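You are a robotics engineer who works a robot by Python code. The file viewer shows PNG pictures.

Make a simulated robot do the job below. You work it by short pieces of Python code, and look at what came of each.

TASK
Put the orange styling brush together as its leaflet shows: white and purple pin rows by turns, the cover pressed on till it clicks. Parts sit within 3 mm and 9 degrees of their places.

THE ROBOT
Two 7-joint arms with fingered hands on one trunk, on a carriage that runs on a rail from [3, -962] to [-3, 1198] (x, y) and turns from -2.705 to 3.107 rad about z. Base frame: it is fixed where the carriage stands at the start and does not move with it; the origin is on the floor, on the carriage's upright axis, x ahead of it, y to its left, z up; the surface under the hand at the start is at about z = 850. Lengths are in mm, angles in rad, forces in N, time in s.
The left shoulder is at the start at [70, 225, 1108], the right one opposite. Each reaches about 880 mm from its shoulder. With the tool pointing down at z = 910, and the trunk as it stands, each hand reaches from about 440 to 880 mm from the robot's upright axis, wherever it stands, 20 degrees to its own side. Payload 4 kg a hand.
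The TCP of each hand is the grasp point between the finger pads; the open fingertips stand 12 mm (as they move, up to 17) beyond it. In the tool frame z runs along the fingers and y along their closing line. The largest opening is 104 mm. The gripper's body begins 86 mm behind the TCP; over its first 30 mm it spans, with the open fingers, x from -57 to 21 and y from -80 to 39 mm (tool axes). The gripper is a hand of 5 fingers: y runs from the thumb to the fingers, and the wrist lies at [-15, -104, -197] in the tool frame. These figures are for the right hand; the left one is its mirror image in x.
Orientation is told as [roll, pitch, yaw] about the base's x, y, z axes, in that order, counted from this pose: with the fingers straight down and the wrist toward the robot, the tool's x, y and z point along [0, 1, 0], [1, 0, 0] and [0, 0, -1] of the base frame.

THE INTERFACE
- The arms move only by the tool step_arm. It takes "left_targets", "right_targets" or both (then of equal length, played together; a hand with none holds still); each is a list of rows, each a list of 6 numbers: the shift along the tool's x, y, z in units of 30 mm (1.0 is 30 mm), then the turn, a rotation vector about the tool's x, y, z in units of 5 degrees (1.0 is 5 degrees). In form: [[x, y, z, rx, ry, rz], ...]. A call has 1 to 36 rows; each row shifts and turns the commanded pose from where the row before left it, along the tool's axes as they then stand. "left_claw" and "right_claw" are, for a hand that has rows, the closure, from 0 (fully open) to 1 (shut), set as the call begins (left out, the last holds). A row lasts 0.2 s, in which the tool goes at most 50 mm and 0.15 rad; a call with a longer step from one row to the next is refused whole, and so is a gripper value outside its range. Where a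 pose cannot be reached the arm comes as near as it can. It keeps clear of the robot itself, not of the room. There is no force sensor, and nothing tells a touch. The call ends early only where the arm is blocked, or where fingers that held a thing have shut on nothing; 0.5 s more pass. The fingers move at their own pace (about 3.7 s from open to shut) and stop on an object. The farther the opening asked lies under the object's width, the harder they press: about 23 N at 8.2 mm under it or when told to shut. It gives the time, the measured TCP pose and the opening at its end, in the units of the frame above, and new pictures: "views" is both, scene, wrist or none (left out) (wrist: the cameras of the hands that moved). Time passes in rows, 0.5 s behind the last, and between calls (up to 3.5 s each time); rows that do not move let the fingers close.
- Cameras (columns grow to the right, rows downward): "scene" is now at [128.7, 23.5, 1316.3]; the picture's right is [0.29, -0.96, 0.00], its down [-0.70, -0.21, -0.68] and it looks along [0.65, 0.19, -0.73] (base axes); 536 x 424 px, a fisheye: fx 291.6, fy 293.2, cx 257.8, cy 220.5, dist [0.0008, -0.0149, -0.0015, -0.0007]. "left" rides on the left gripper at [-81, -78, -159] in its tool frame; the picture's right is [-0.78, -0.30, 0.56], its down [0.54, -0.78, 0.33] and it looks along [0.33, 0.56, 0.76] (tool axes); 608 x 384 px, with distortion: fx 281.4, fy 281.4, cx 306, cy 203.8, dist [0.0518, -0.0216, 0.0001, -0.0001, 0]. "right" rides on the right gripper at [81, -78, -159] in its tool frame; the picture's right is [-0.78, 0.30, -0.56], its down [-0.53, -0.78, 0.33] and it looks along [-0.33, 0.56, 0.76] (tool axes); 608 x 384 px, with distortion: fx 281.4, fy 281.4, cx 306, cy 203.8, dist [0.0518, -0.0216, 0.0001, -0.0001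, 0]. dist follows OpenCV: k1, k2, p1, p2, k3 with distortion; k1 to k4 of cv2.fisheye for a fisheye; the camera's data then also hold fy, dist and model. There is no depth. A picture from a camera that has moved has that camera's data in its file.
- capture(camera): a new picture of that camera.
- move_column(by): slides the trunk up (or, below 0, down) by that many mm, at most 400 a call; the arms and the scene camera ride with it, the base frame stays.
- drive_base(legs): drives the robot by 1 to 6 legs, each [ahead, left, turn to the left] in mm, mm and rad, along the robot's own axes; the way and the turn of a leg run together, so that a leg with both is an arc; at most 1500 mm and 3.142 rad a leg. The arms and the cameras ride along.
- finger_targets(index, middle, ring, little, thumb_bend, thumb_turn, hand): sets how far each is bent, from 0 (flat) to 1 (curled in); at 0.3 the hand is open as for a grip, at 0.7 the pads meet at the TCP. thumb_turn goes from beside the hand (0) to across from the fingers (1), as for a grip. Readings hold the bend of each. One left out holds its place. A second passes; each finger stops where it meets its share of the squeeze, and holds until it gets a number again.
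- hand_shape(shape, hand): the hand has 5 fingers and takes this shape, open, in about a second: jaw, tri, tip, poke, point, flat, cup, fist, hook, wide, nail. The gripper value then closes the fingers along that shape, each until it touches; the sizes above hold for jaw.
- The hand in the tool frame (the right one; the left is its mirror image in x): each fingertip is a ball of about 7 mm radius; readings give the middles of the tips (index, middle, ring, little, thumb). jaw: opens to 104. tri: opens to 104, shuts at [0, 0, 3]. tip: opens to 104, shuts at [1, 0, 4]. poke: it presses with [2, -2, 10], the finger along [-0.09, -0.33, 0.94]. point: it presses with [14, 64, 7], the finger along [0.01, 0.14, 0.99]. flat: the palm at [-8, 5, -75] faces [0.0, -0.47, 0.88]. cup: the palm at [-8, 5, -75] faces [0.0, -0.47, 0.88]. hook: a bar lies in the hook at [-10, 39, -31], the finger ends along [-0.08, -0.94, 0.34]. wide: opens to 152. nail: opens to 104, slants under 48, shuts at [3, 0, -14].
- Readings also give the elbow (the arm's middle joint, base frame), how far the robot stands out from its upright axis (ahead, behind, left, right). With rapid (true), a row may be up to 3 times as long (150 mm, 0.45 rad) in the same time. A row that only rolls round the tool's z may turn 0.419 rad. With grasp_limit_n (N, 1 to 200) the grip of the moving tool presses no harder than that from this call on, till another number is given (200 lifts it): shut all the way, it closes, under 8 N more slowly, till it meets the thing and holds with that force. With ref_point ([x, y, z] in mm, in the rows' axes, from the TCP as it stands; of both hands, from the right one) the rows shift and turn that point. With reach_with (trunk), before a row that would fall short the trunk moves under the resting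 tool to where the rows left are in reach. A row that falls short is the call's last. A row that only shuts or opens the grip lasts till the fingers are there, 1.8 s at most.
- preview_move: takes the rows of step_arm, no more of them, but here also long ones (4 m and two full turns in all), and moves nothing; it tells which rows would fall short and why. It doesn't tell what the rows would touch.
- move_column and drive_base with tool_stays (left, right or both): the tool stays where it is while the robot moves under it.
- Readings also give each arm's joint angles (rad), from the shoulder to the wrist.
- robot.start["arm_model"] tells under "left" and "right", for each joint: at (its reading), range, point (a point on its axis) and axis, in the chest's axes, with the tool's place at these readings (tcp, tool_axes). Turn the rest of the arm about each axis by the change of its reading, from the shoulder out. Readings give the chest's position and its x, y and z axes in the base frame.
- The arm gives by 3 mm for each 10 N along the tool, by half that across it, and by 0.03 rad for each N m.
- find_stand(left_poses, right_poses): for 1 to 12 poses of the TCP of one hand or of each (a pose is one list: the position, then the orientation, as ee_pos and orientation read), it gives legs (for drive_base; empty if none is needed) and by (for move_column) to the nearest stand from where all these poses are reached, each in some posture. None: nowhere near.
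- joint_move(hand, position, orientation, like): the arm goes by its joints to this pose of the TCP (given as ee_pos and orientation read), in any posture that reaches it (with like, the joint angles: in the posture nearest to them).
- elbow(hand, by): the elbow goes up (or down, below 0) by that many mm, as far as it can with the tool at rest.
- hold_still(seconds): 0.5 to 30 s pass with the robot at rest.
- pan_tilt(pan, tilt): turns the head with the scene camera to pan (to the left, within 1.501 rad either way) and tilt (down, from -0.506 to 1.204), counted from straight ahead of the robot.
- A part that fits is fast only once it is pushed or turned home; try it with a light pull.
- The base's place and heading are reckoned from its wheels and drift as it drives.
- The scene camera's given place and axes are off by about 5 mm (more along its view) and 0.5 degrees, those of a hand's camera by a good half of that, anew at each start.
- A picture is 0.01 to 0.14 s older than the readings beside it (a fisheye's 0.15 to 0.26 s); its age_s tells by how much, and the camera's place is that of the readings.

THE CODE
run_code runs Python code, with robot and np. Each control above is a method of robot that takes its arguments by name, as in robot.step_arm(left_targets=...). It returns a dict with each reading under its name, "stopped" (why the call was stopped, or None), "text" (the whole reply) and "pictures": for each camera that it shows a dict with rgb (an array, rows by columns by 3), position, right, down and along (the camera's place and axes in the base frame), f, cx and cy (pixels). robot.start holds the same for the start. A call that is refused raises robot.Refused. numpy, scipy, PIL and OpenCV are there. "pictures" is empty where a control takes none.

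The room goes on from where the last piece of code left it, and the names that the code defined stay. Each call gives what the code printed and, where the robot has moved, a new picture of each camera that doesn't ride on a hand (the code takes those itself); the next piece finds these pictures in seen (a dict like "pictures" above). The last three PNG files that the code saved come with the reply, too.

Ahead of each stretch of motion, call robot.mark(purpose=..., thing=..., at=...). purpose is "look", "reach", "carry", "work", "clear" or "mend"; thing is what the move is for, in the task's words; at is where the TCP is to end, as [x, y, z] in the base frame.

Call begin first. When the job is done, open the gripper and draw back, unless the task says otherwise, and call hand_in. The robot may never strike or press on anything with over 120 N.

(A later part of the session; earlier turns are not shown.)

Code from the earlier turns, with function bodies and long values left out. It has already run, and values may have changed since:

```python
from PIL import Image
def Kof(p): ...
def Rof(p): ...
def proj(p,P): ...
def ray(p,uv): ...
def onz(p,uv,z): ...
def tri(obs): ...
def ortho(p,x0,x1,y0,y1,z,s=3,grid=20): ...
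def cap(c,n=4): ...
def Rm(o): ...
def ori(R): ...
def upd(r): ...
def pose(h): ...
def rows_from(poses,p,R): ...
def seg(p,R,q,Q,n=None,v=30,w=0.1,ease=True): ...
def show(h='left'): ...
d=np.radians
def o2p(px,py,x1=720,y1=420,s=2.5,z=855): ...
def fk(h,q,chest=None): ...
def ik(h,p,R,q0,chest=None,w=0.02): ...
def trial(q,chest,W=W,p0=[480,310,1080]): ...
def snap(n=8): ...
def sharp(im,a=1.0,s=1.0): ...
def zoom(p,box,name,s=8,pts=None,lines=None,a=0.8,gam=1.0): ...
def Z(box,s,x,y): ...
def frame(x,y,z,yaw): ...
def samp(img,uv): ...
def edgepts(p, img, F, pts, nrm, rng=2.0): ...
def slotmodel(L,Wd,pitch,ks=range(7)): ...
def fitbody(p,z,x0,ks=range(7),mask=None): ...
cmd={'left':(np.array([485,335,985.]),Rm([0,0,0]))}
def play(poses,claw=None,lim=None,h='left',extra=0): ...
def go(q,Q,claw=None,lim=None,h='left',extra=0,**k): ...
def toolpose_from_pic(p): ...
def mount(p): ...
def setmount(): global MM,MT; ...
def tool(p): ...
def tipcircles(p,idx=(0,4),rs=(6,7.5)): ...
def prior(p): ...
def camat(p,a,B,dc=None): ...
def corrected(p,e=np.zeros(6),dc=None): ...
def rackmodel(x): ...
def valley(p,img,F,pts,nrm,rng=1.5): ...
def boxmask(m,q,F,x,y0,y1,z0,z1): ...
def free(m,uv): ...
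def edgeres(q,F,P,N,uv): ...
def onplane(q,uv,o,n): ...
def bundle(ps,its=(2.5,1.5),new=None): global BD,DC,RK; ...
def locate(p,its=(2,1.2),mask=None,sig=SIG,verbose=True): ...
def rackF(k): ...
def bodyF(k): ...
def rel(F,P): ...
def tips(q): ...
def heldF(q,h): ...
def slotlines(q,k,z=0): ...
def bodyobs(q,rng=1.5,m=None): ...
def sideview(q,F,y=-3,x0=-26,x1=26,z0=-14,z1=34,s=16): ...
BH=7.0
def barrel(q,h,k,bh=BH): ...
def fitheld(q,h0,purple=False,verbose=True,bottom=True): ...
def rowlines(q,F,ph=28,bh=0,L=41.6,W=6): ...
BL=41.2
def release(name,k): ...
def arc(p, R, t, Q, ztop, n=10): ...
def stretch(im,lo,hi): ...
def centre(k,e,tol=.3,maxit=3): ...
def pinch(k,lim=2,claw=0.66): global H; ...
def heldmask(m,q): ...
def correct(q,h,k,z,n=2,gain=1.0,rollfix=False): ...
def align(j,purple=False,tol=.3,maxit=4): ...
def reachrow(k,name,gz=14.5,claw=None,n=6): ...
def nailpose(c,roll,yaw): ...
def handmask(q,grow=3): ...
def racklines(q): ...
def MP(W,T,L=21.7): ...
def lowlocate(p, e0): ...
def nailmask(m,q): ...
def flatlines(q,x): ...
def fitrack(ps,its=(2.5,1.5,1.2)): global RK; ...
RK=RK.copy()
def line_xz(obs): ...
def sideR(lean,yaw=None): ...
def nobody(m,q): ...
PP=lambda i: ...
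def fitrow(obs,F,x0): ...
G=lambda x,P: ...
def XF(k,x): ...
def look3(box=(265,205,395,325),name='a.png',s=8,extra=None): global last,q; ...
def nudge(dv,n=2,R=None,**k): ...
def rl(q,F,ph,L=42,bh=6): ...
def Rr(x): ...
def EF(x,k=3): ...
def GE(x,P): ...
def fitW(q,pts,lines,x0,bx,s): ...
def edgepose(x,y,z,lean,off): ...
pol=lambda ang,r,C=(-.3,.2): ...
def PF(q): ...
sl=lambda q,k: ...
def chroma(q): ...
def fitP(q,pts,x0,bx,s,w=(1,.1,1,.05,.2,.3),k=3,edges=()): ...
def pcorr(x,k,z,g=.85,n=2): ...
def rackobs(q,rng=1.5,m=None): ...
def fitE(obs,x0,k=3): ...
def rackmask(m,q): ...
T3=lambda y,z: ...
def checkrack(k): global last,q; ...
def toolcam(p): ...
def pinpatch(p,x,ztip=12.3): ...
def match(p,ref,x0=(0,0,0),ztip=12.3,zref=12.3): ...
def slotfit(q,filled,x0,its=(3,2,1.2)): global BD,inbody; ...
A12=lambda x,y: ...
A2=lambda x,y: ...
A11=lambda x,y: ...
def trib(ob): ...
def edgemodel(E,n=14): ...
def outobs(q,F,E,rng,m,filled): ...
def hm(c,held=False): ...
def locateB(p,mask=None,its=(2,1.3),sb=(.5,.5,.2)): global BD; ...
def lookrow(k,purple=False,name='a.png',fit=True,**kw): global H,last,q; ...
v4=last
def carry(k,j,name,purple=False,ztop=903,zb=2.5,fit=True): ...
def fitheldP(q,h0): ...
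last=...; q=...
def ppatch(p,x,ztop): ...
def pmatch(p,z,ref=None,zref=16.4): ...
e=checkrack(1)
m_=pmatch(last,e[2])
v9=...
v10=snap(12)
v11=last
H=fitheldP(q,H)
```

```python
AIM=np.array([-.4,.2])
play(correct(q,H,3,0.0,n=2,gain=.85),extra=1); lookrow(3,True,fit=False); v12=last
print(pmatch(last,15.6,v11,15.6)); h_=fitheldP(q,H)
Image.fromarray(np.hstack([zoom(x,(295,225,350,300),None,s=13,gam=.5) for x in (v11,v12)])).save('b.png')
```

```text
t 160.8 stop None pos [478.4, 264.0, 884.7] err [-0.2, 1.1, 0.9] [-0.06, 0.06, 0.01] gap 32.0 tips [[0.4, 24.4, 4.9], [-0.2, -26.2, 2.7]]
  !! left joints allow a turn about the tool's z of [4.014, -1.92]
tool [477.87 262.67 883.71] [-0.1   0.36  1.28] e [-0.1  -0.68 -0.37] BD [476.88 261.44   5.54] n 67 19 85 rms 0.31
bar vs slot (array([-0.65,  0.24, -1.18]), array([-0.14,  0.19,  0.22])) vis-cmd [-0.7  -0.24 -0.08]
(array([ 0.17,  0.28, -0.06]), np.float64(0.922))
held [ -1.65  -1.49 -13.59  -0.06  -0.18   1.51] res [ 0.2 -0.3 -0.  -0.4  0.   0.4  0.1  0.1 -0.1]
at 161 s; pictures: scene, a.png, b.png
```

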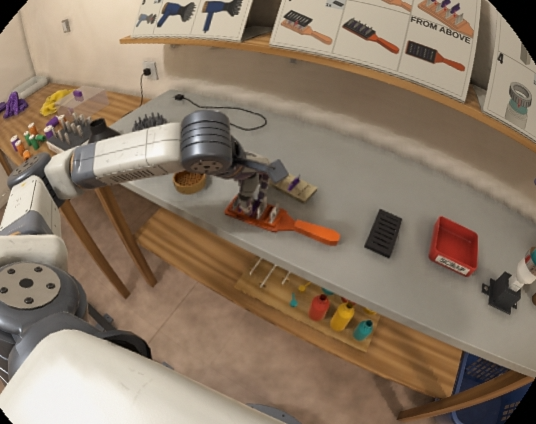

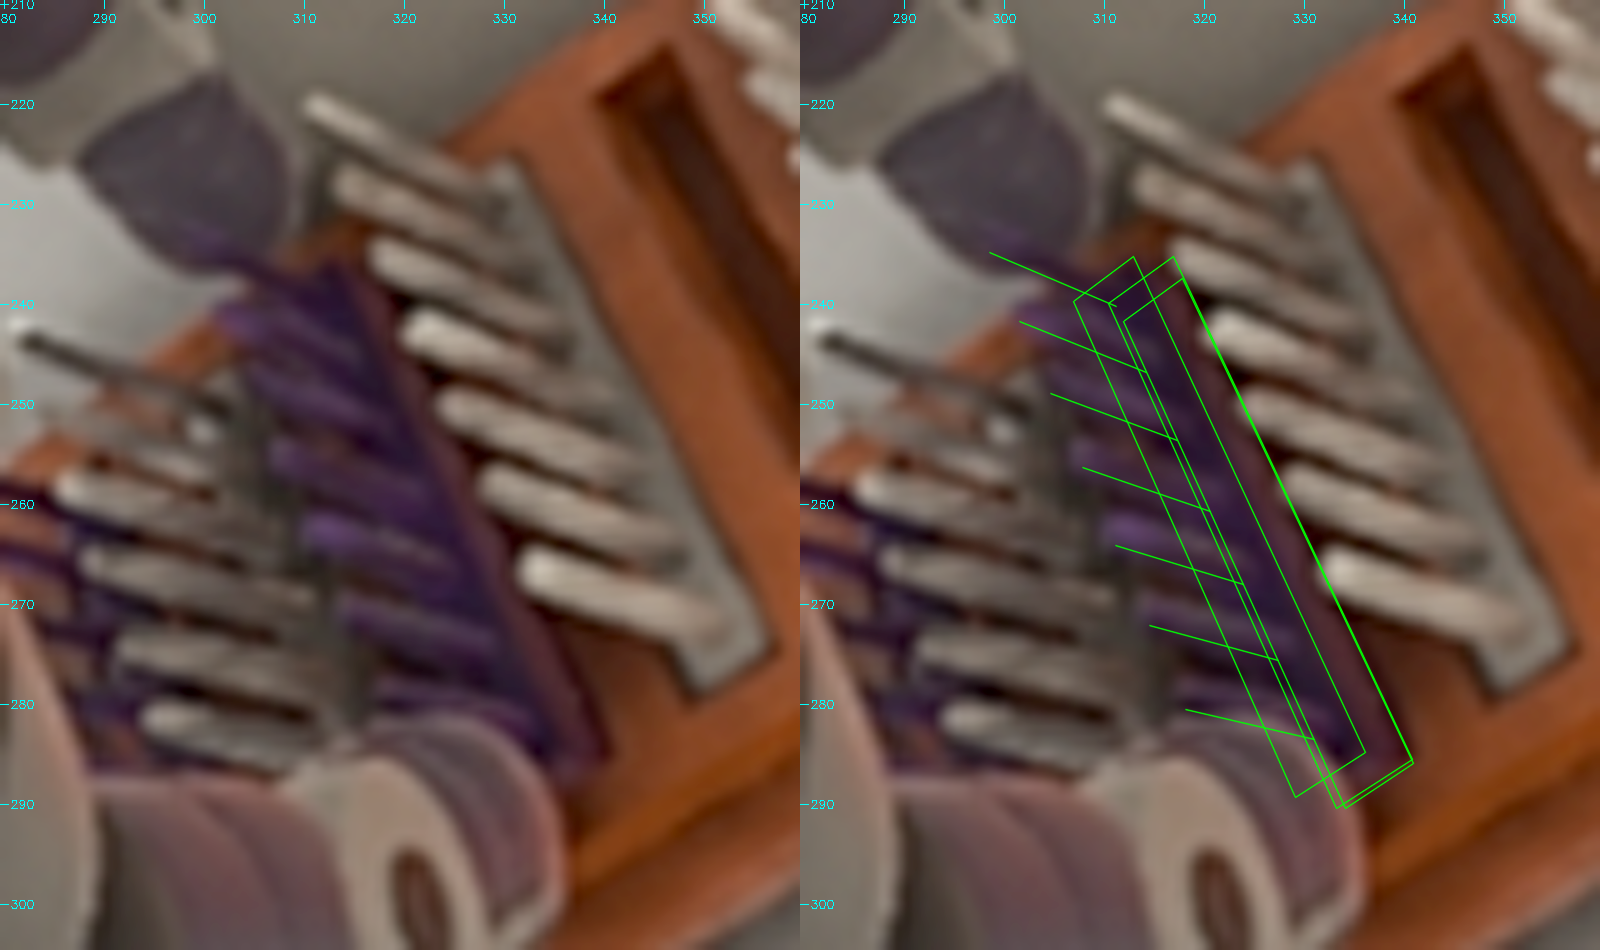

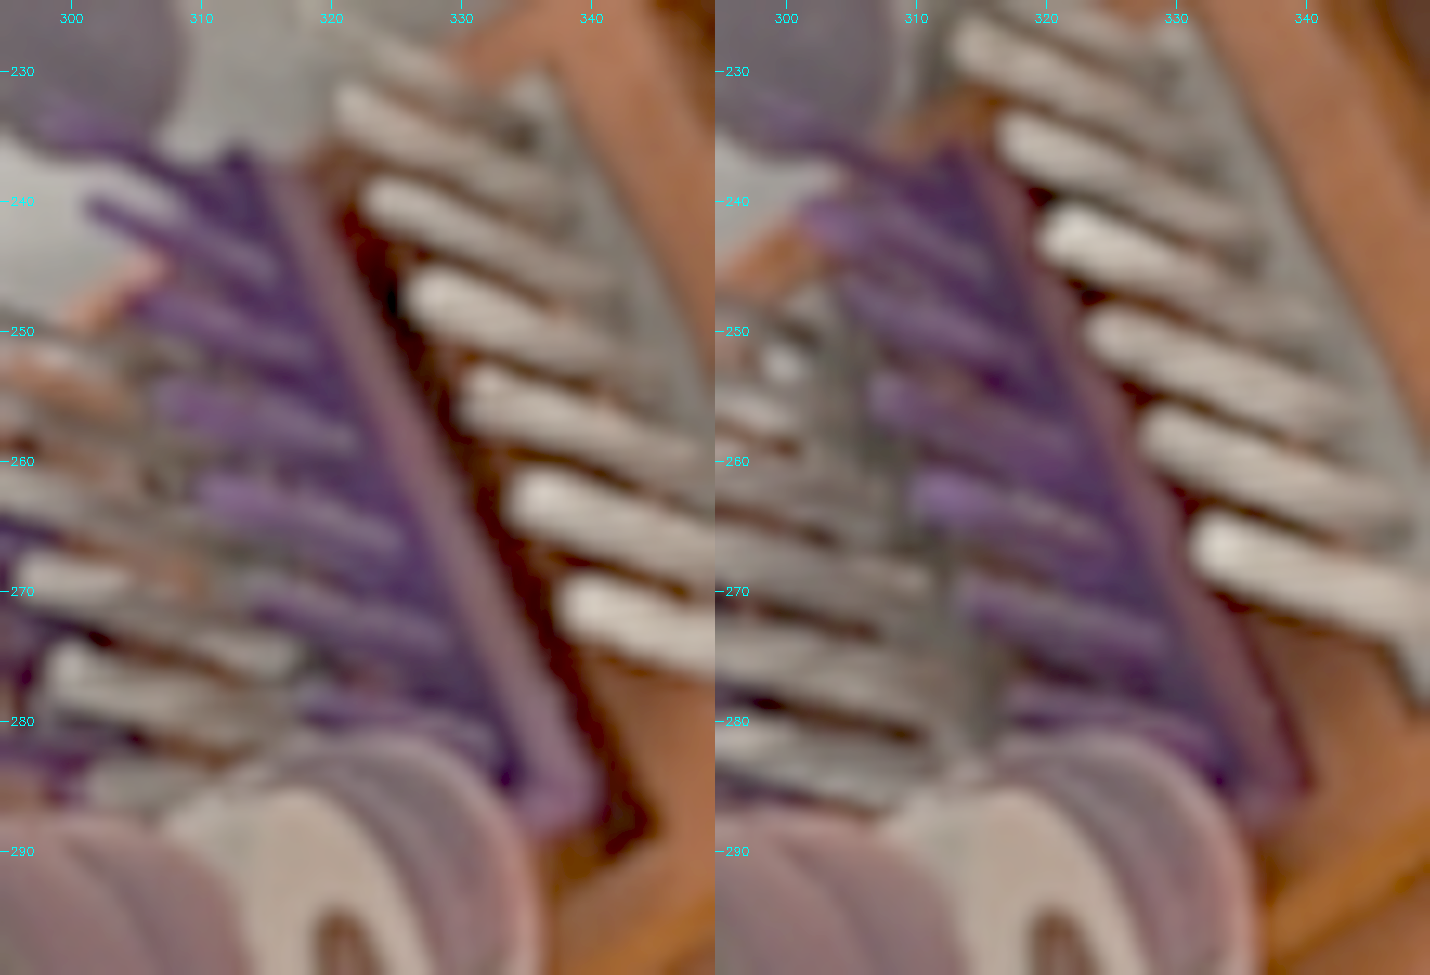

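```python
AIM=np.array([-.1,.2])
play(correct(q,H,3,-3.5,n=2,gain=.5),extra=1); lookrow(3,True,fit=False); v13=last
print(pmatch(last,15.6,v11,15.6))
Image.fromarray(np.hstack([zoom(x,(295,225,350,300),None,s=13,gam=.5) for x in (v12,v13)])).save('b.png')
```

```text
t 161.4 stop None pos [477.7, 262.4, 882.7] err [-1.1, -0.5, 1.2] [-0.0, 0.0, 0.01] gap 32.0 tips [[0.4, 24.4, 4.9], [-0.2, -26.2, 2.7]]
  !! left joints allow a turn about the tool's z of [4.014, -1.92]
tool [477.86 261.9  882.36] [-0.05  0.34  1.28] e [ 0.65 -0.69 -0.03] BD [476.63 261.38   5.56] n 67 18 84 rms 0.32
bar vs slot (array([-0.47, -0.46, -2.54]), array([-0.09,  0.16,  0.2 ])) vis-cmd [-0.99 -1.01  0.89]
(array([-0.04, -0.01, -0.15]), np.float64(0.936))
at 161 s; pictures: scene, a.png, b.png
```

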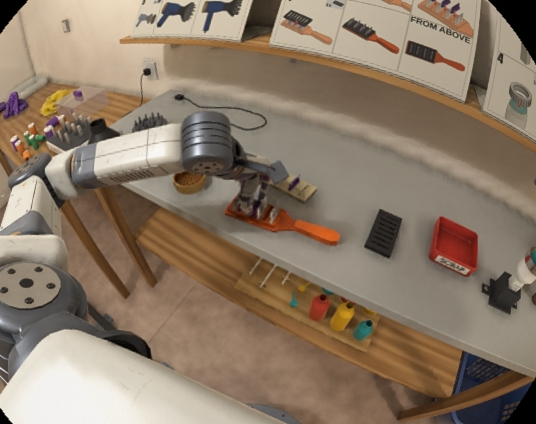

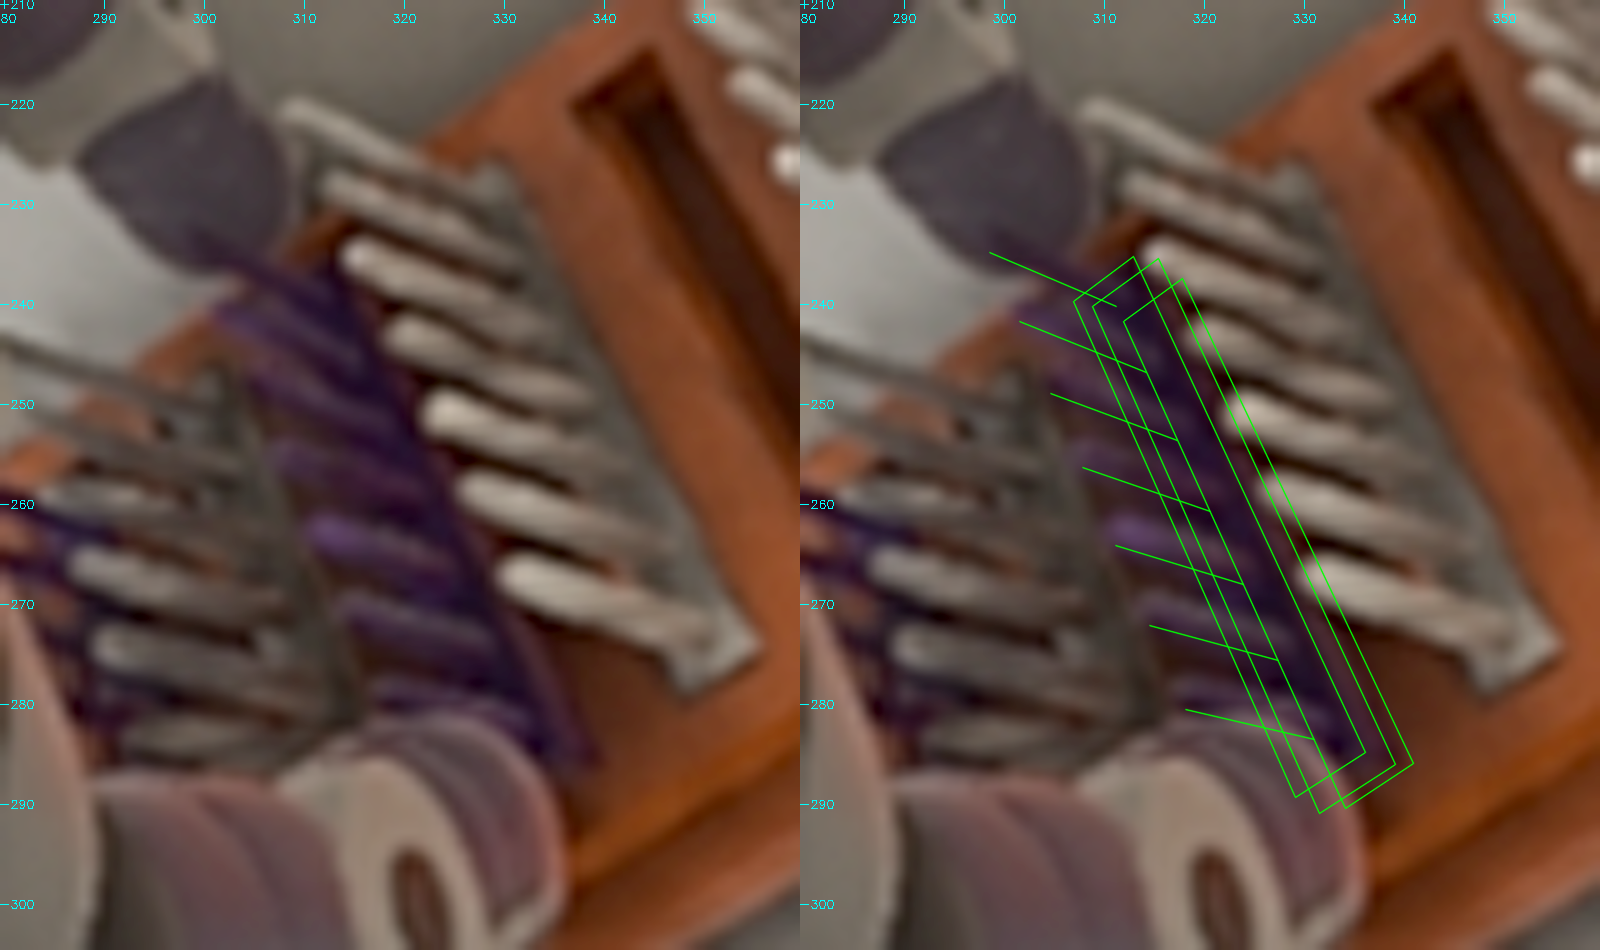

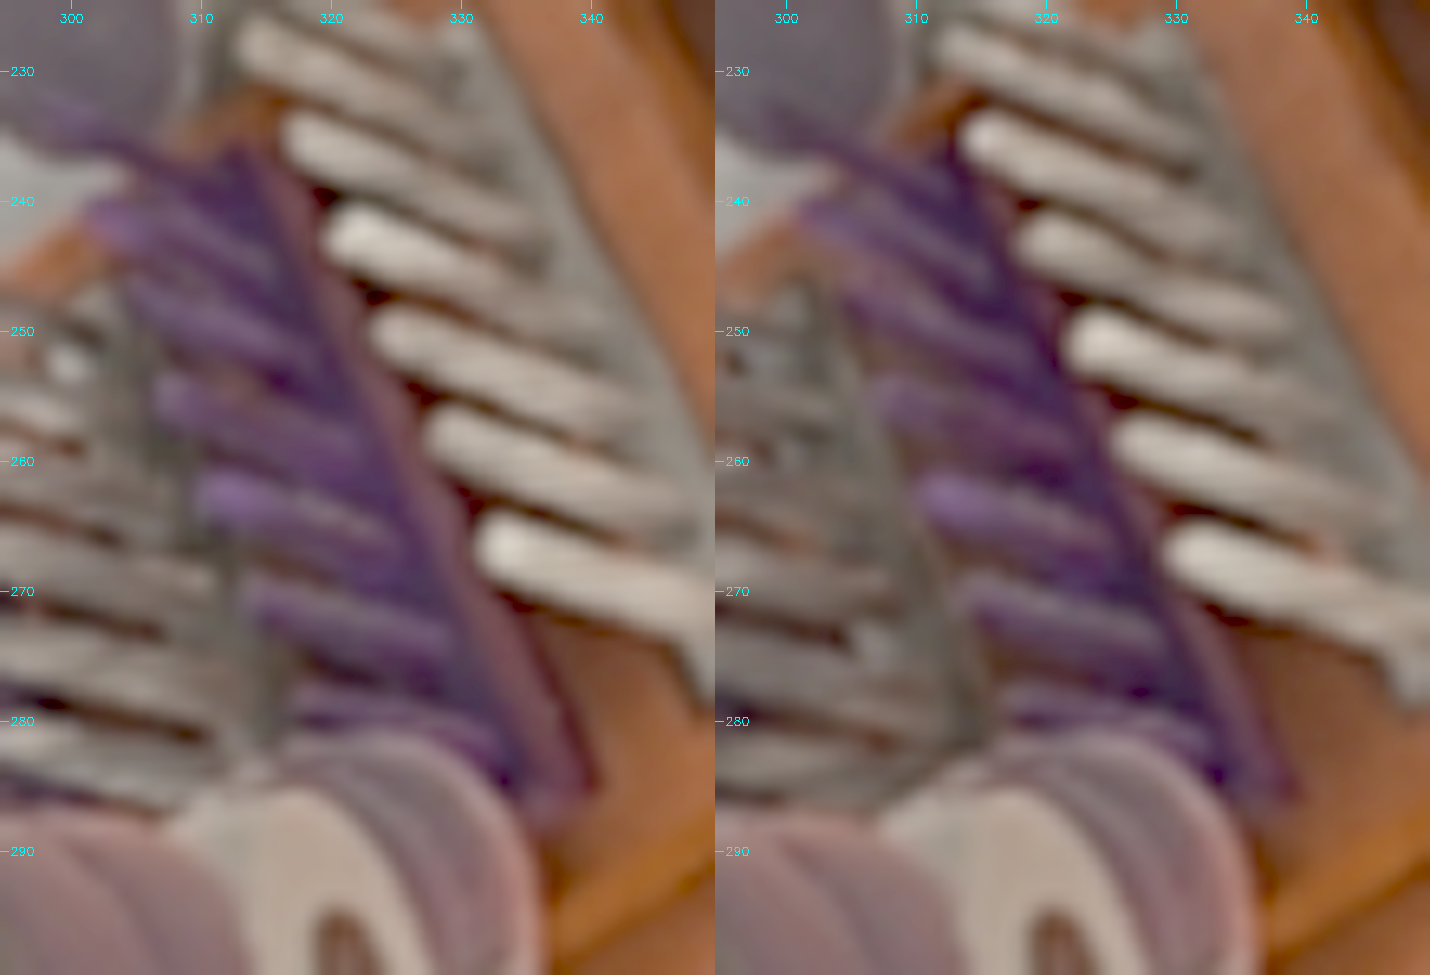

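```python
play(correct(q,H,3,-7.0,n=2,gain=.5),extra=1); lookrow(3,True,fit=False)
c,a_=barrel(q,H,3); m_=pmatch(last,15.6,v13,15.6); print(m_)
if c[2]<-6 and np.abs(m_[0][:2]).max()<1:
    release('purple pin row',3)
    last=snap(12); q=locateB(last); v14=last
    zoom(q,(290,205,410,325),'b.png',s=8,gam=.6)
    zoom(q,(290,205,410,325),'c.png',s=8,gam=.6,lines=rl(q,bodyF(3),17)[:8])
```

```text
t 162.2 stop None pos [477.8, 263.1, 879.1] err [-1.2, -0.2, 2.1] [-0.11, 0.0, 0.01] gap 32.0 tips [[0.4, 24.4, 4.9], [-0.2, -26.2, 2.7]]
  !! left joints allow a turn about the tool's z of [4.014, -1.745]
tool [477.96 262.3  878.02] [-0.11  0.28  1.26] e [ 0.11 -0.33 -0.34] BD [476.75 261.32   5.58] n 67 18 84 rms 0.27
bar vs slot (array([-0.43, -0.02, -6.87]), array([-0.15,  0.11,  0.15])) vis-cmd [-1.04 -0.95  1.02]
(array([-0.02,  0.08,  0.34]), np.float64(0.93))
t 164.6 stop None pos [478.7, 263.6, 913.9] err [-0.3, 0.3, 1.9] [-0.0, 0.0, 0.01] gap 52.3 tips [[0.5, 33.0, 3.9], [0.1, -34.0, 2.8]]
  !! left joints allow a turn about the tool's z of [3.84, -1.92]
tool [478.11 262.81 913.01] [-0.08  0.31  1.25] e [-0.26 -0.3  -0.4 ] BD [476.63 261.28   5.6 ] n 65 18 76 rms 0.33
at 165 s; pictures: scene, a.png, b.png, c.png
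```

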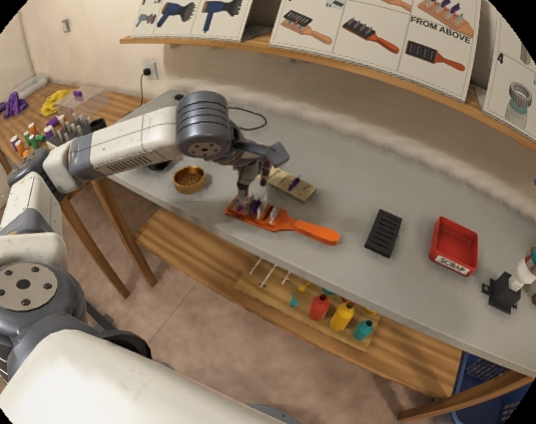

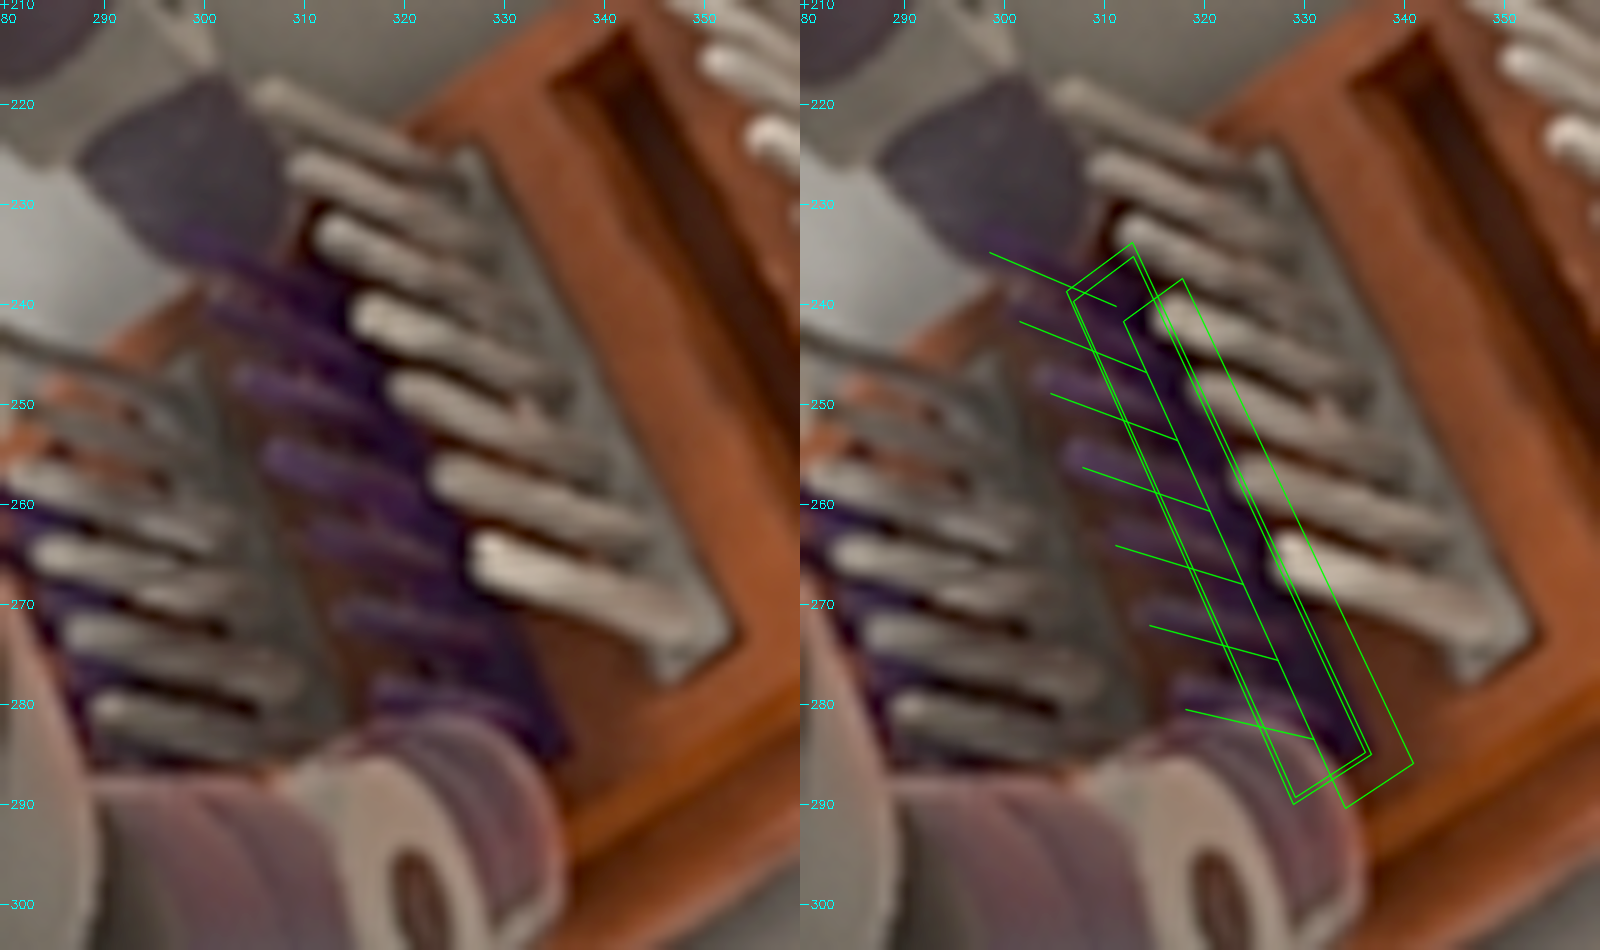

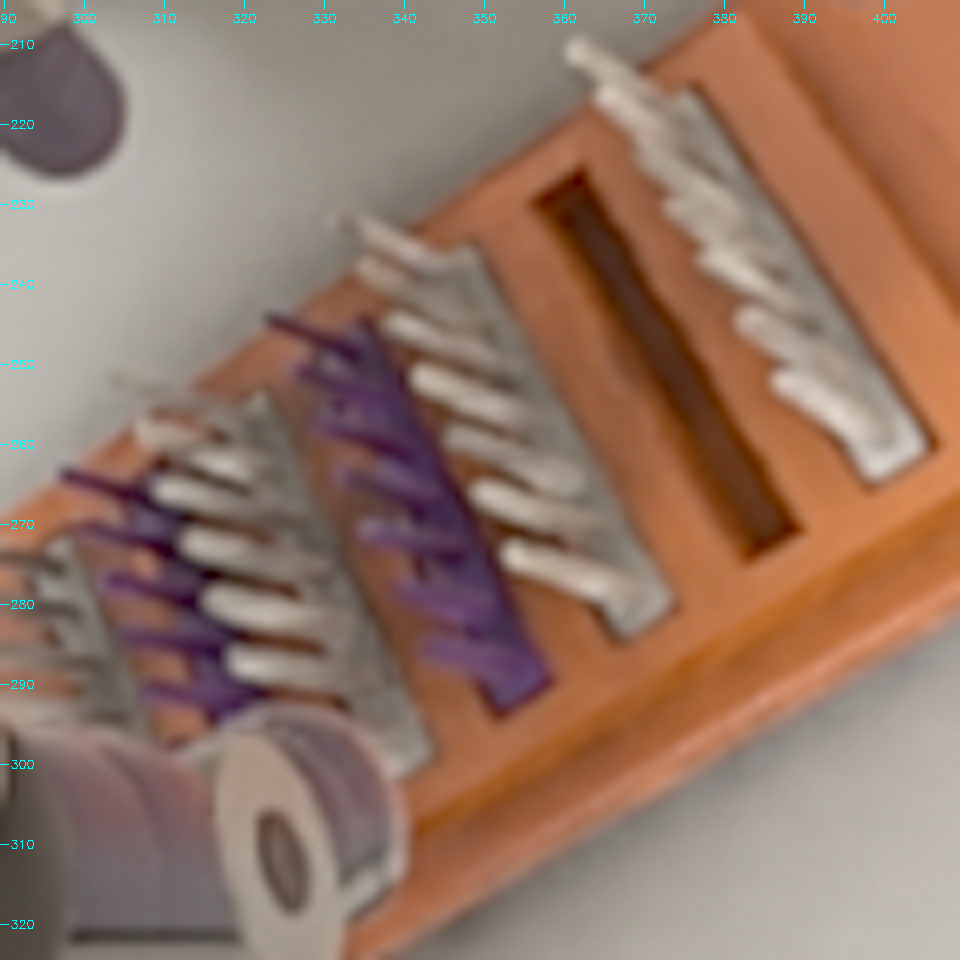

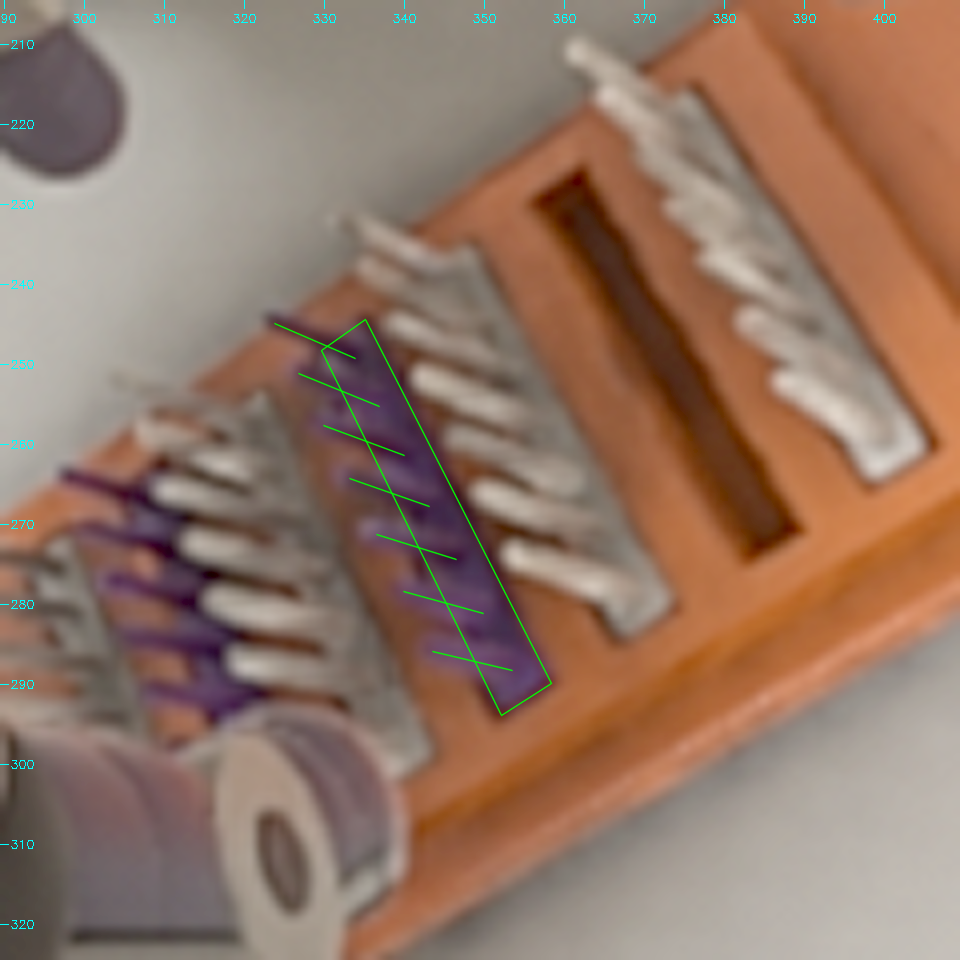

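```python
t=rackF(5)([0,0.05,14.8])[0]+[1.3,0.35,.2]
robot.mark(purpose="reach",thing='purple pin row',at=t.round(1).tolist())
play(arc(*cmd['left'],t,Rm(d([0.1,0,RK[3]-2.1])),913,n=7),extra=1,claw=0.5)
e=checkrack(5); v15=last; m_=pmatch(last,e[2]); print(m_)
zoom(q,(285,220,350,300),'b.png',s=13,gam=.5,lines=rl(q,EF(np.array([0,0,2.1,0,0,0]),5),17)[:8])
```

```text
t 167.2 stop None pos [588.0, 226.6, 876.7] err [-0.3, -0.8, -0.1] [0.16, -0.14, 0.34] gap 52.3 tips [[0.5, 33.0, 3.9], [0.1, -34.0, 2.8]]
  !! left joints allow a turn about the tool's z of [3.316, -2.443]
tool [587.06 226.45 877.21] [ 0.28 -0.14 -9.66] e [ 0.2  -0.57  0.14] [ 0.02 -0.    0.  ] n 43 0 rms 0.35
tcp vs row [ 0.11 -0.54 15.43]
(array([ 0.89,  0.69, -0.39]), np.float64(0.967))
at 167 s; pictures: scene, a.png, b.png
```

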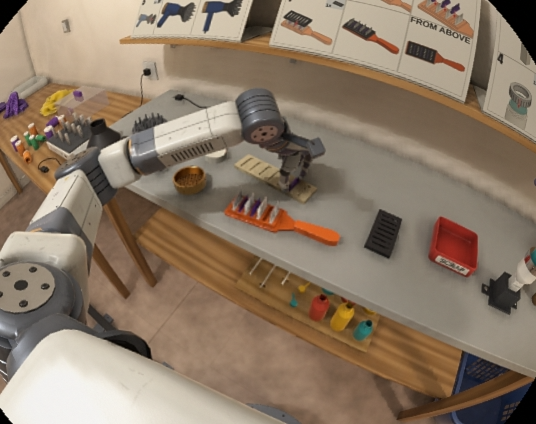

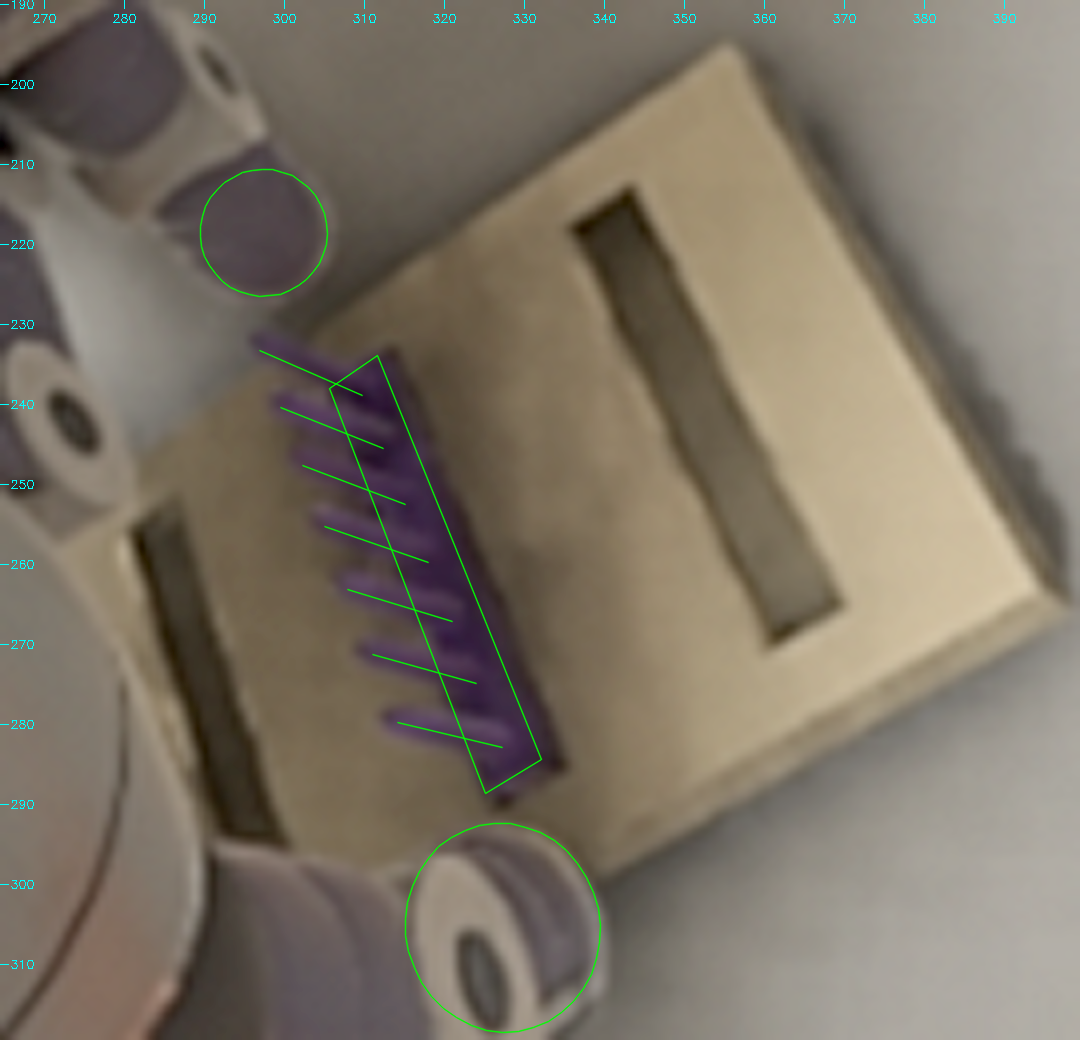

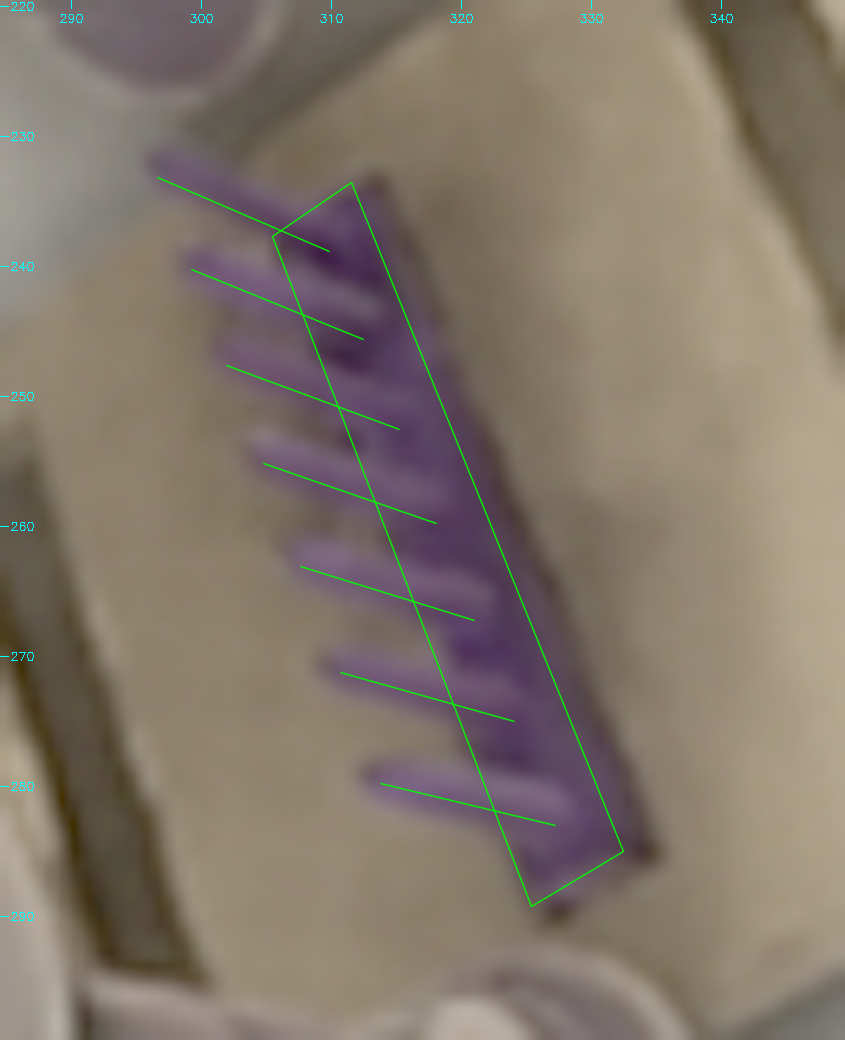

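```python
for i in range(3):
    nudge([m_[0][0]*.9 if abs(m_[0][0])>.5 else 0,(m_[0][1]-.08)*.75,0],n=2,extra=1); e=checkrack(5); m_=pmatch(last,e[2]); print(m_)
    if -.12<m_[0][1]<.33 and -1.1<m_[0][0]<.6:
        pinch(5); v16=last; print(pmatch(last,2.1-H[2],v4,16.1)); break
```

```text
t 168.0 stop None pos [588.8, 227.3, 878.1] err [-0.4, -0.4, 1.3] [0.15, -0.26, 0.34] gap 52.3 tips [[0.5, 33.0, 3.9], [0.1, -34.0, 2.8]]
  !! left joints allow a turn about the tool's z of [3.316, -2.443]
tool [588.06 226.61 877.56] [ 0.22 -0.17 -9.64] e [-0.01 -0.6  -0.13] [ 0.02  0.   -0.01] n 42 0 rms 0.38
tcp vs row [ 1.08 -0.24 15.78]
(array([-0.03,  0.38, -0.78]), np.float64(0.962))
t 168.7 stop None pos [587.9, 228.9, 876.9] err [-1.3, 0.9, 0.1] [0.15, -0.26, 0.34] gap 52.3 tips [[0.5, 33.0, 3.9], [0.1, -34.0, 2.8]]
  !! left joints allow a turn about the tool's z of [3.316, -2.443]
tool [588.51 226.78 876.78] [ 0.22 -0.17 -9.68] e [ 0.89 -1.22  0.52] [ 0.03 -0.01 -0.  ] n 43 0 rms 0.61
tcp vs row [ 1.5  -0.02 15.  ]
(array([-0.5 ,  0.17, -1.22]), np.float64(0.959))
t 170.3 stop None pos [587.9, 229.0, 877.0] err [-1.3, 1.0, 0.2] [0.15, -0.26, 0.34] gap 37.0 tips [[-0.5, 23.6, 3.8], [0.6, -26.9, 3.3]]
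  !! left joints allow a turn about the tool's z of [3.316, -2.443]
tool [588.13 227.28 876.56] [ 0.22 -0.17 -9.68] e [ 0.54 -0.8   0.25] [ 0.03 -0.   -0.01] n 40 0 rms 0.57
tcp vs row [ 1.06  0.43 14.78]
H [ -0.53  -0.43 -12.68  -0.22   0.17   1.87]
(array([ 0.85,  0.04, -0.88]), np.float64(0.974))
at 170 s; pictures: scene, a.png
```

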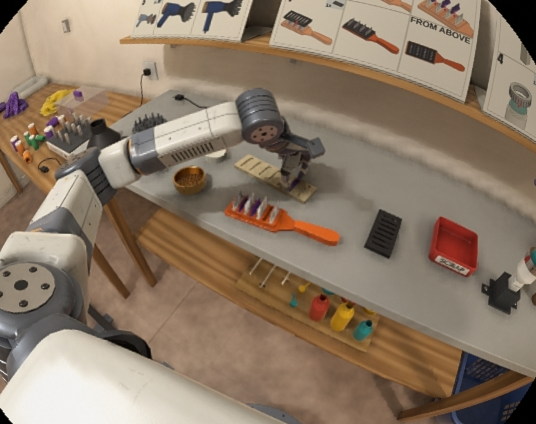

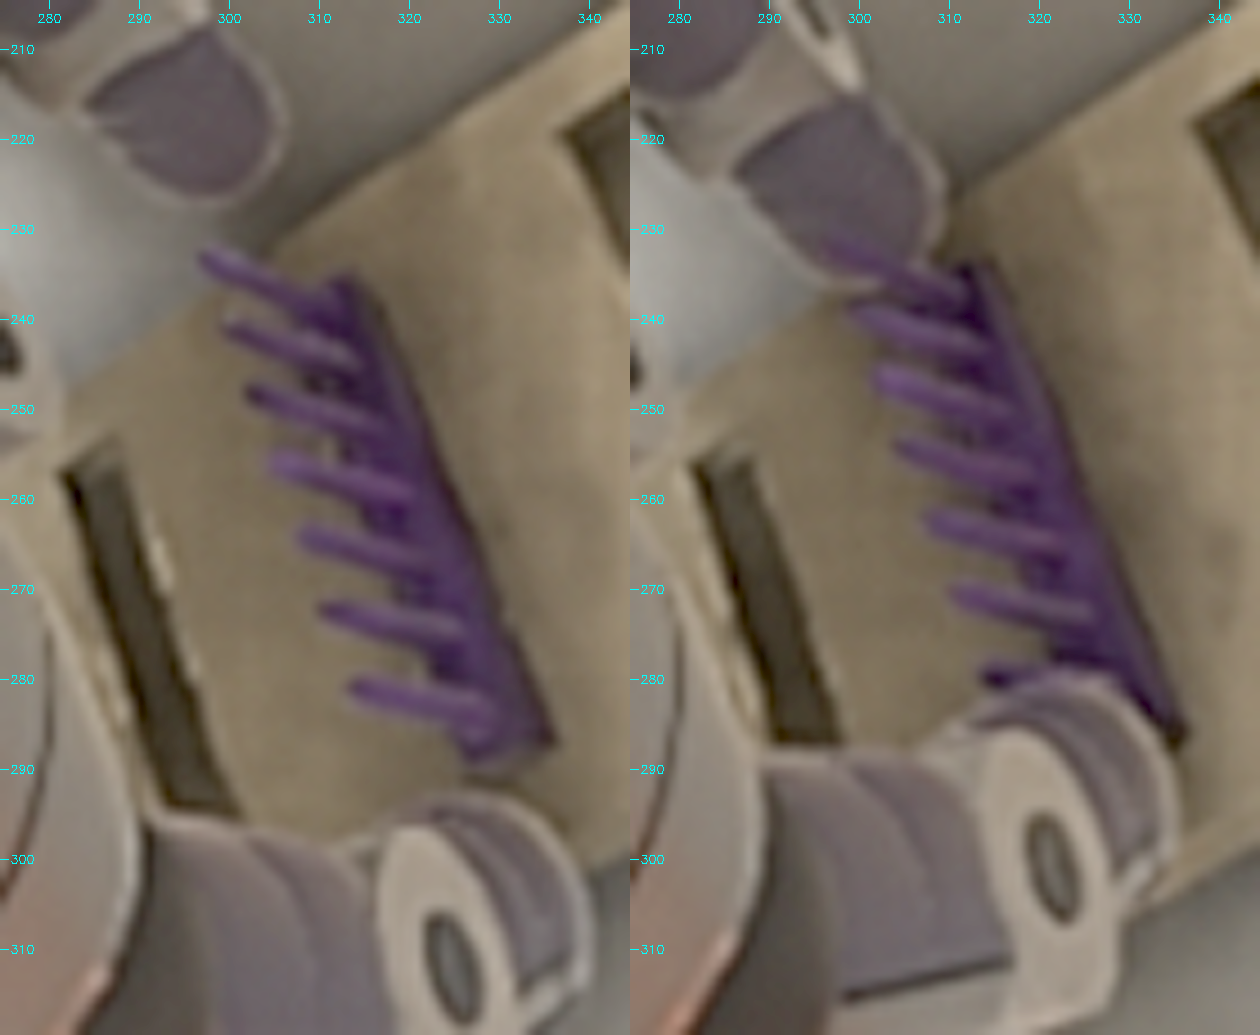

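```python
H[0]=-0.8; H[1]=-0.4; H[5]=1.5
carry(5,5,'purple pin row',True,ztop=918,zb=7,fit=False); v17=last
H=fitheldP(q,H); print(barrel(q,H,5),pmatch(last,14.8,v16,14.8))
Image.fromarray(np.hstack([zoom(q,(295,225,350,300),None,s=13,gam=.5),zoom(q,(295,225,350,300),None,s=13,gam=.5,lines=rowlines(q,heldF(q,H),ph=20,bh=BH,L=BL)+slotlines(q,5))])).save('a.png')
```

```text
t 173.7 stop None pos [479.3, 233.9, 890.7] err [-1.6, -0.3, -0.3] [-0.36, 0.21, -0.09] gap 36.3 tips [[-0.5, 23.6, 3.8], [0.6, -26.9, 3.3]]
  !! left joints allow a turn about the tool's z of [4.014, -1.745]
tool [480.09 233.02 891.1 ] [-0.35  0.05  3.98] e [ 0.35 -0.43  0.11] BD [476.59 261.51   5.67] n 67 2 78 rms 0.25
bar vs slot (array([-0.21, -1.25,  7.1 ]), array([-0.56,  0.22, -0.19])) vis-cmd [-0.83 -1.16  0.1 ]
held [ -1.11  -0.35 -12.68  -0.22   0.17   2.06] res [-0.  -0.   0.1  0.1 -0.  -0.  -0.  -0.   0. ]
(array([-0.52, -1.19,  7.1 ]), array([-0.56,  0.23,  0.37])) (array([-0.13,  0.31, -0.76]), np.float64(0.911))
at 174 s; pictures: scene, a.png
```

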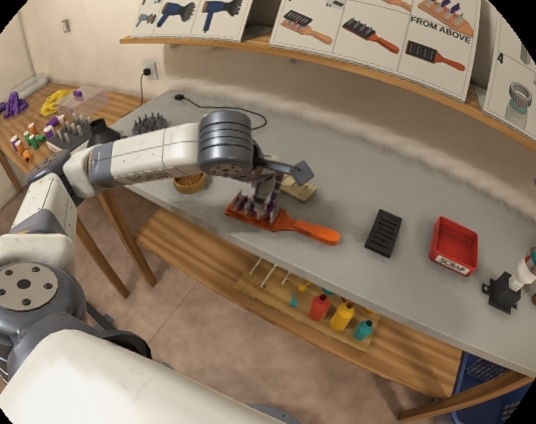

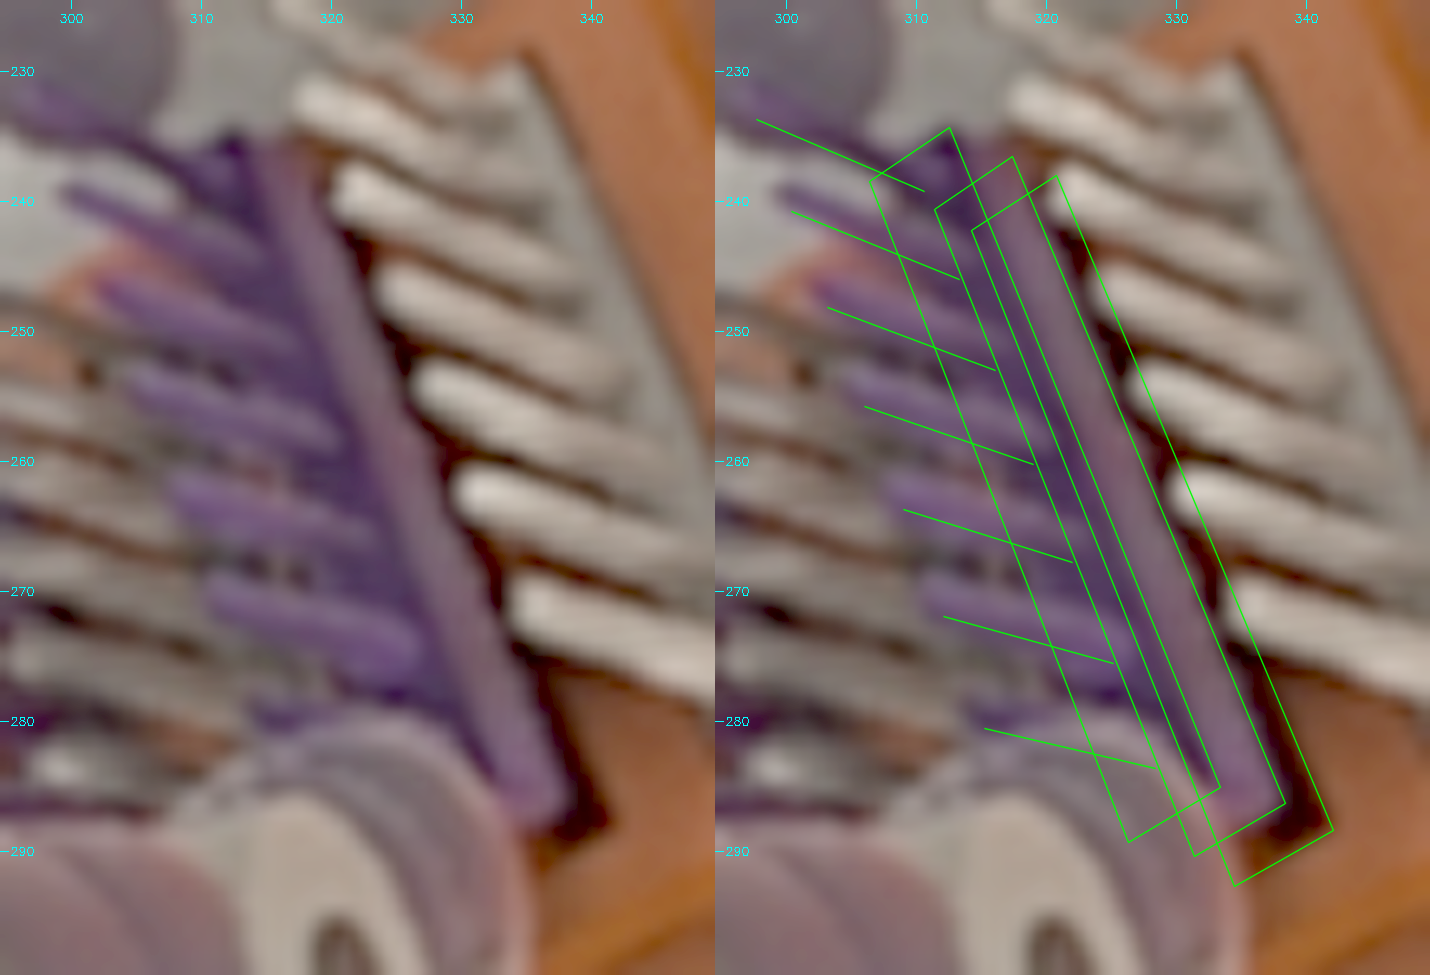

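```python
AIM=np.array([-.45,.15])
ok=align(5,True,tol=.45,maxit=3); print(ok); v18=last
if ok:
    play(correct(q,H,5,-3.3,n=2,gain=.5),extra=1); lookrow(5,True,fit=False); v19=last
    print(pmatch(last,14.8,v17,14.8))
    Image.fromarray(np.hstack([zoom(x,(295,225,350,300),None,s=13,gam=.5) for x in (v18,v19)])).save('b.png')
```

```text
t 174.6 stop None pos [480.2, 234.9, 885.5] err [-0.7, -0.4, 1.6] [-0.36, 0.21, 0.28] gap 36.3 tips [[-0.5, 23.6, 3.8], [0.6, -26.9, 3.3]]
  !! left joints allow a turn about the tool's z of [4.014, -1.745]
tool [479.89 234.09 884.34] [-0.35  0.12  3.93] e [-0.12 -0.81 -0.73] BD [476.5  261.64   5.61] n 67 0 77 rms 0.33
bar vs slot (array([-0.54, -0.26,  0.35]), array([-0.56,  0.3 ,  0.38])) vis-cmd [-0.99 -1.23  0.44]
True
t 175.5 stop None pos [479.3, 235.0, 882.0] err [-1.5, -0.5, 1.7] [-0.01, -0.04, 0.2] gap 36.3 tips [[-0.5, 23.6, 3.8], [0.6, -26.9, 3.3]]
  !! left joints allow a turn about the tool's z of [4.014, -1.745]
tool [479.8  234.73 881.85] [-0.04 -0.36  3.51] e [ 0.42 -0.41  0.01] BD [476.48 261.51   5.66] n 67 0 77 rms 0.3
bar vs slot (array([-0.39,  0.63, -2.16]), array([-0.27, -0.19, -0.09])) vis-cmd [-1.   -0.77  1.59]
(array([ 0.15,  0.21, -0.49]), np.float64(0.934))
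at 176 s; pictures: scene, a.png, b.png
```

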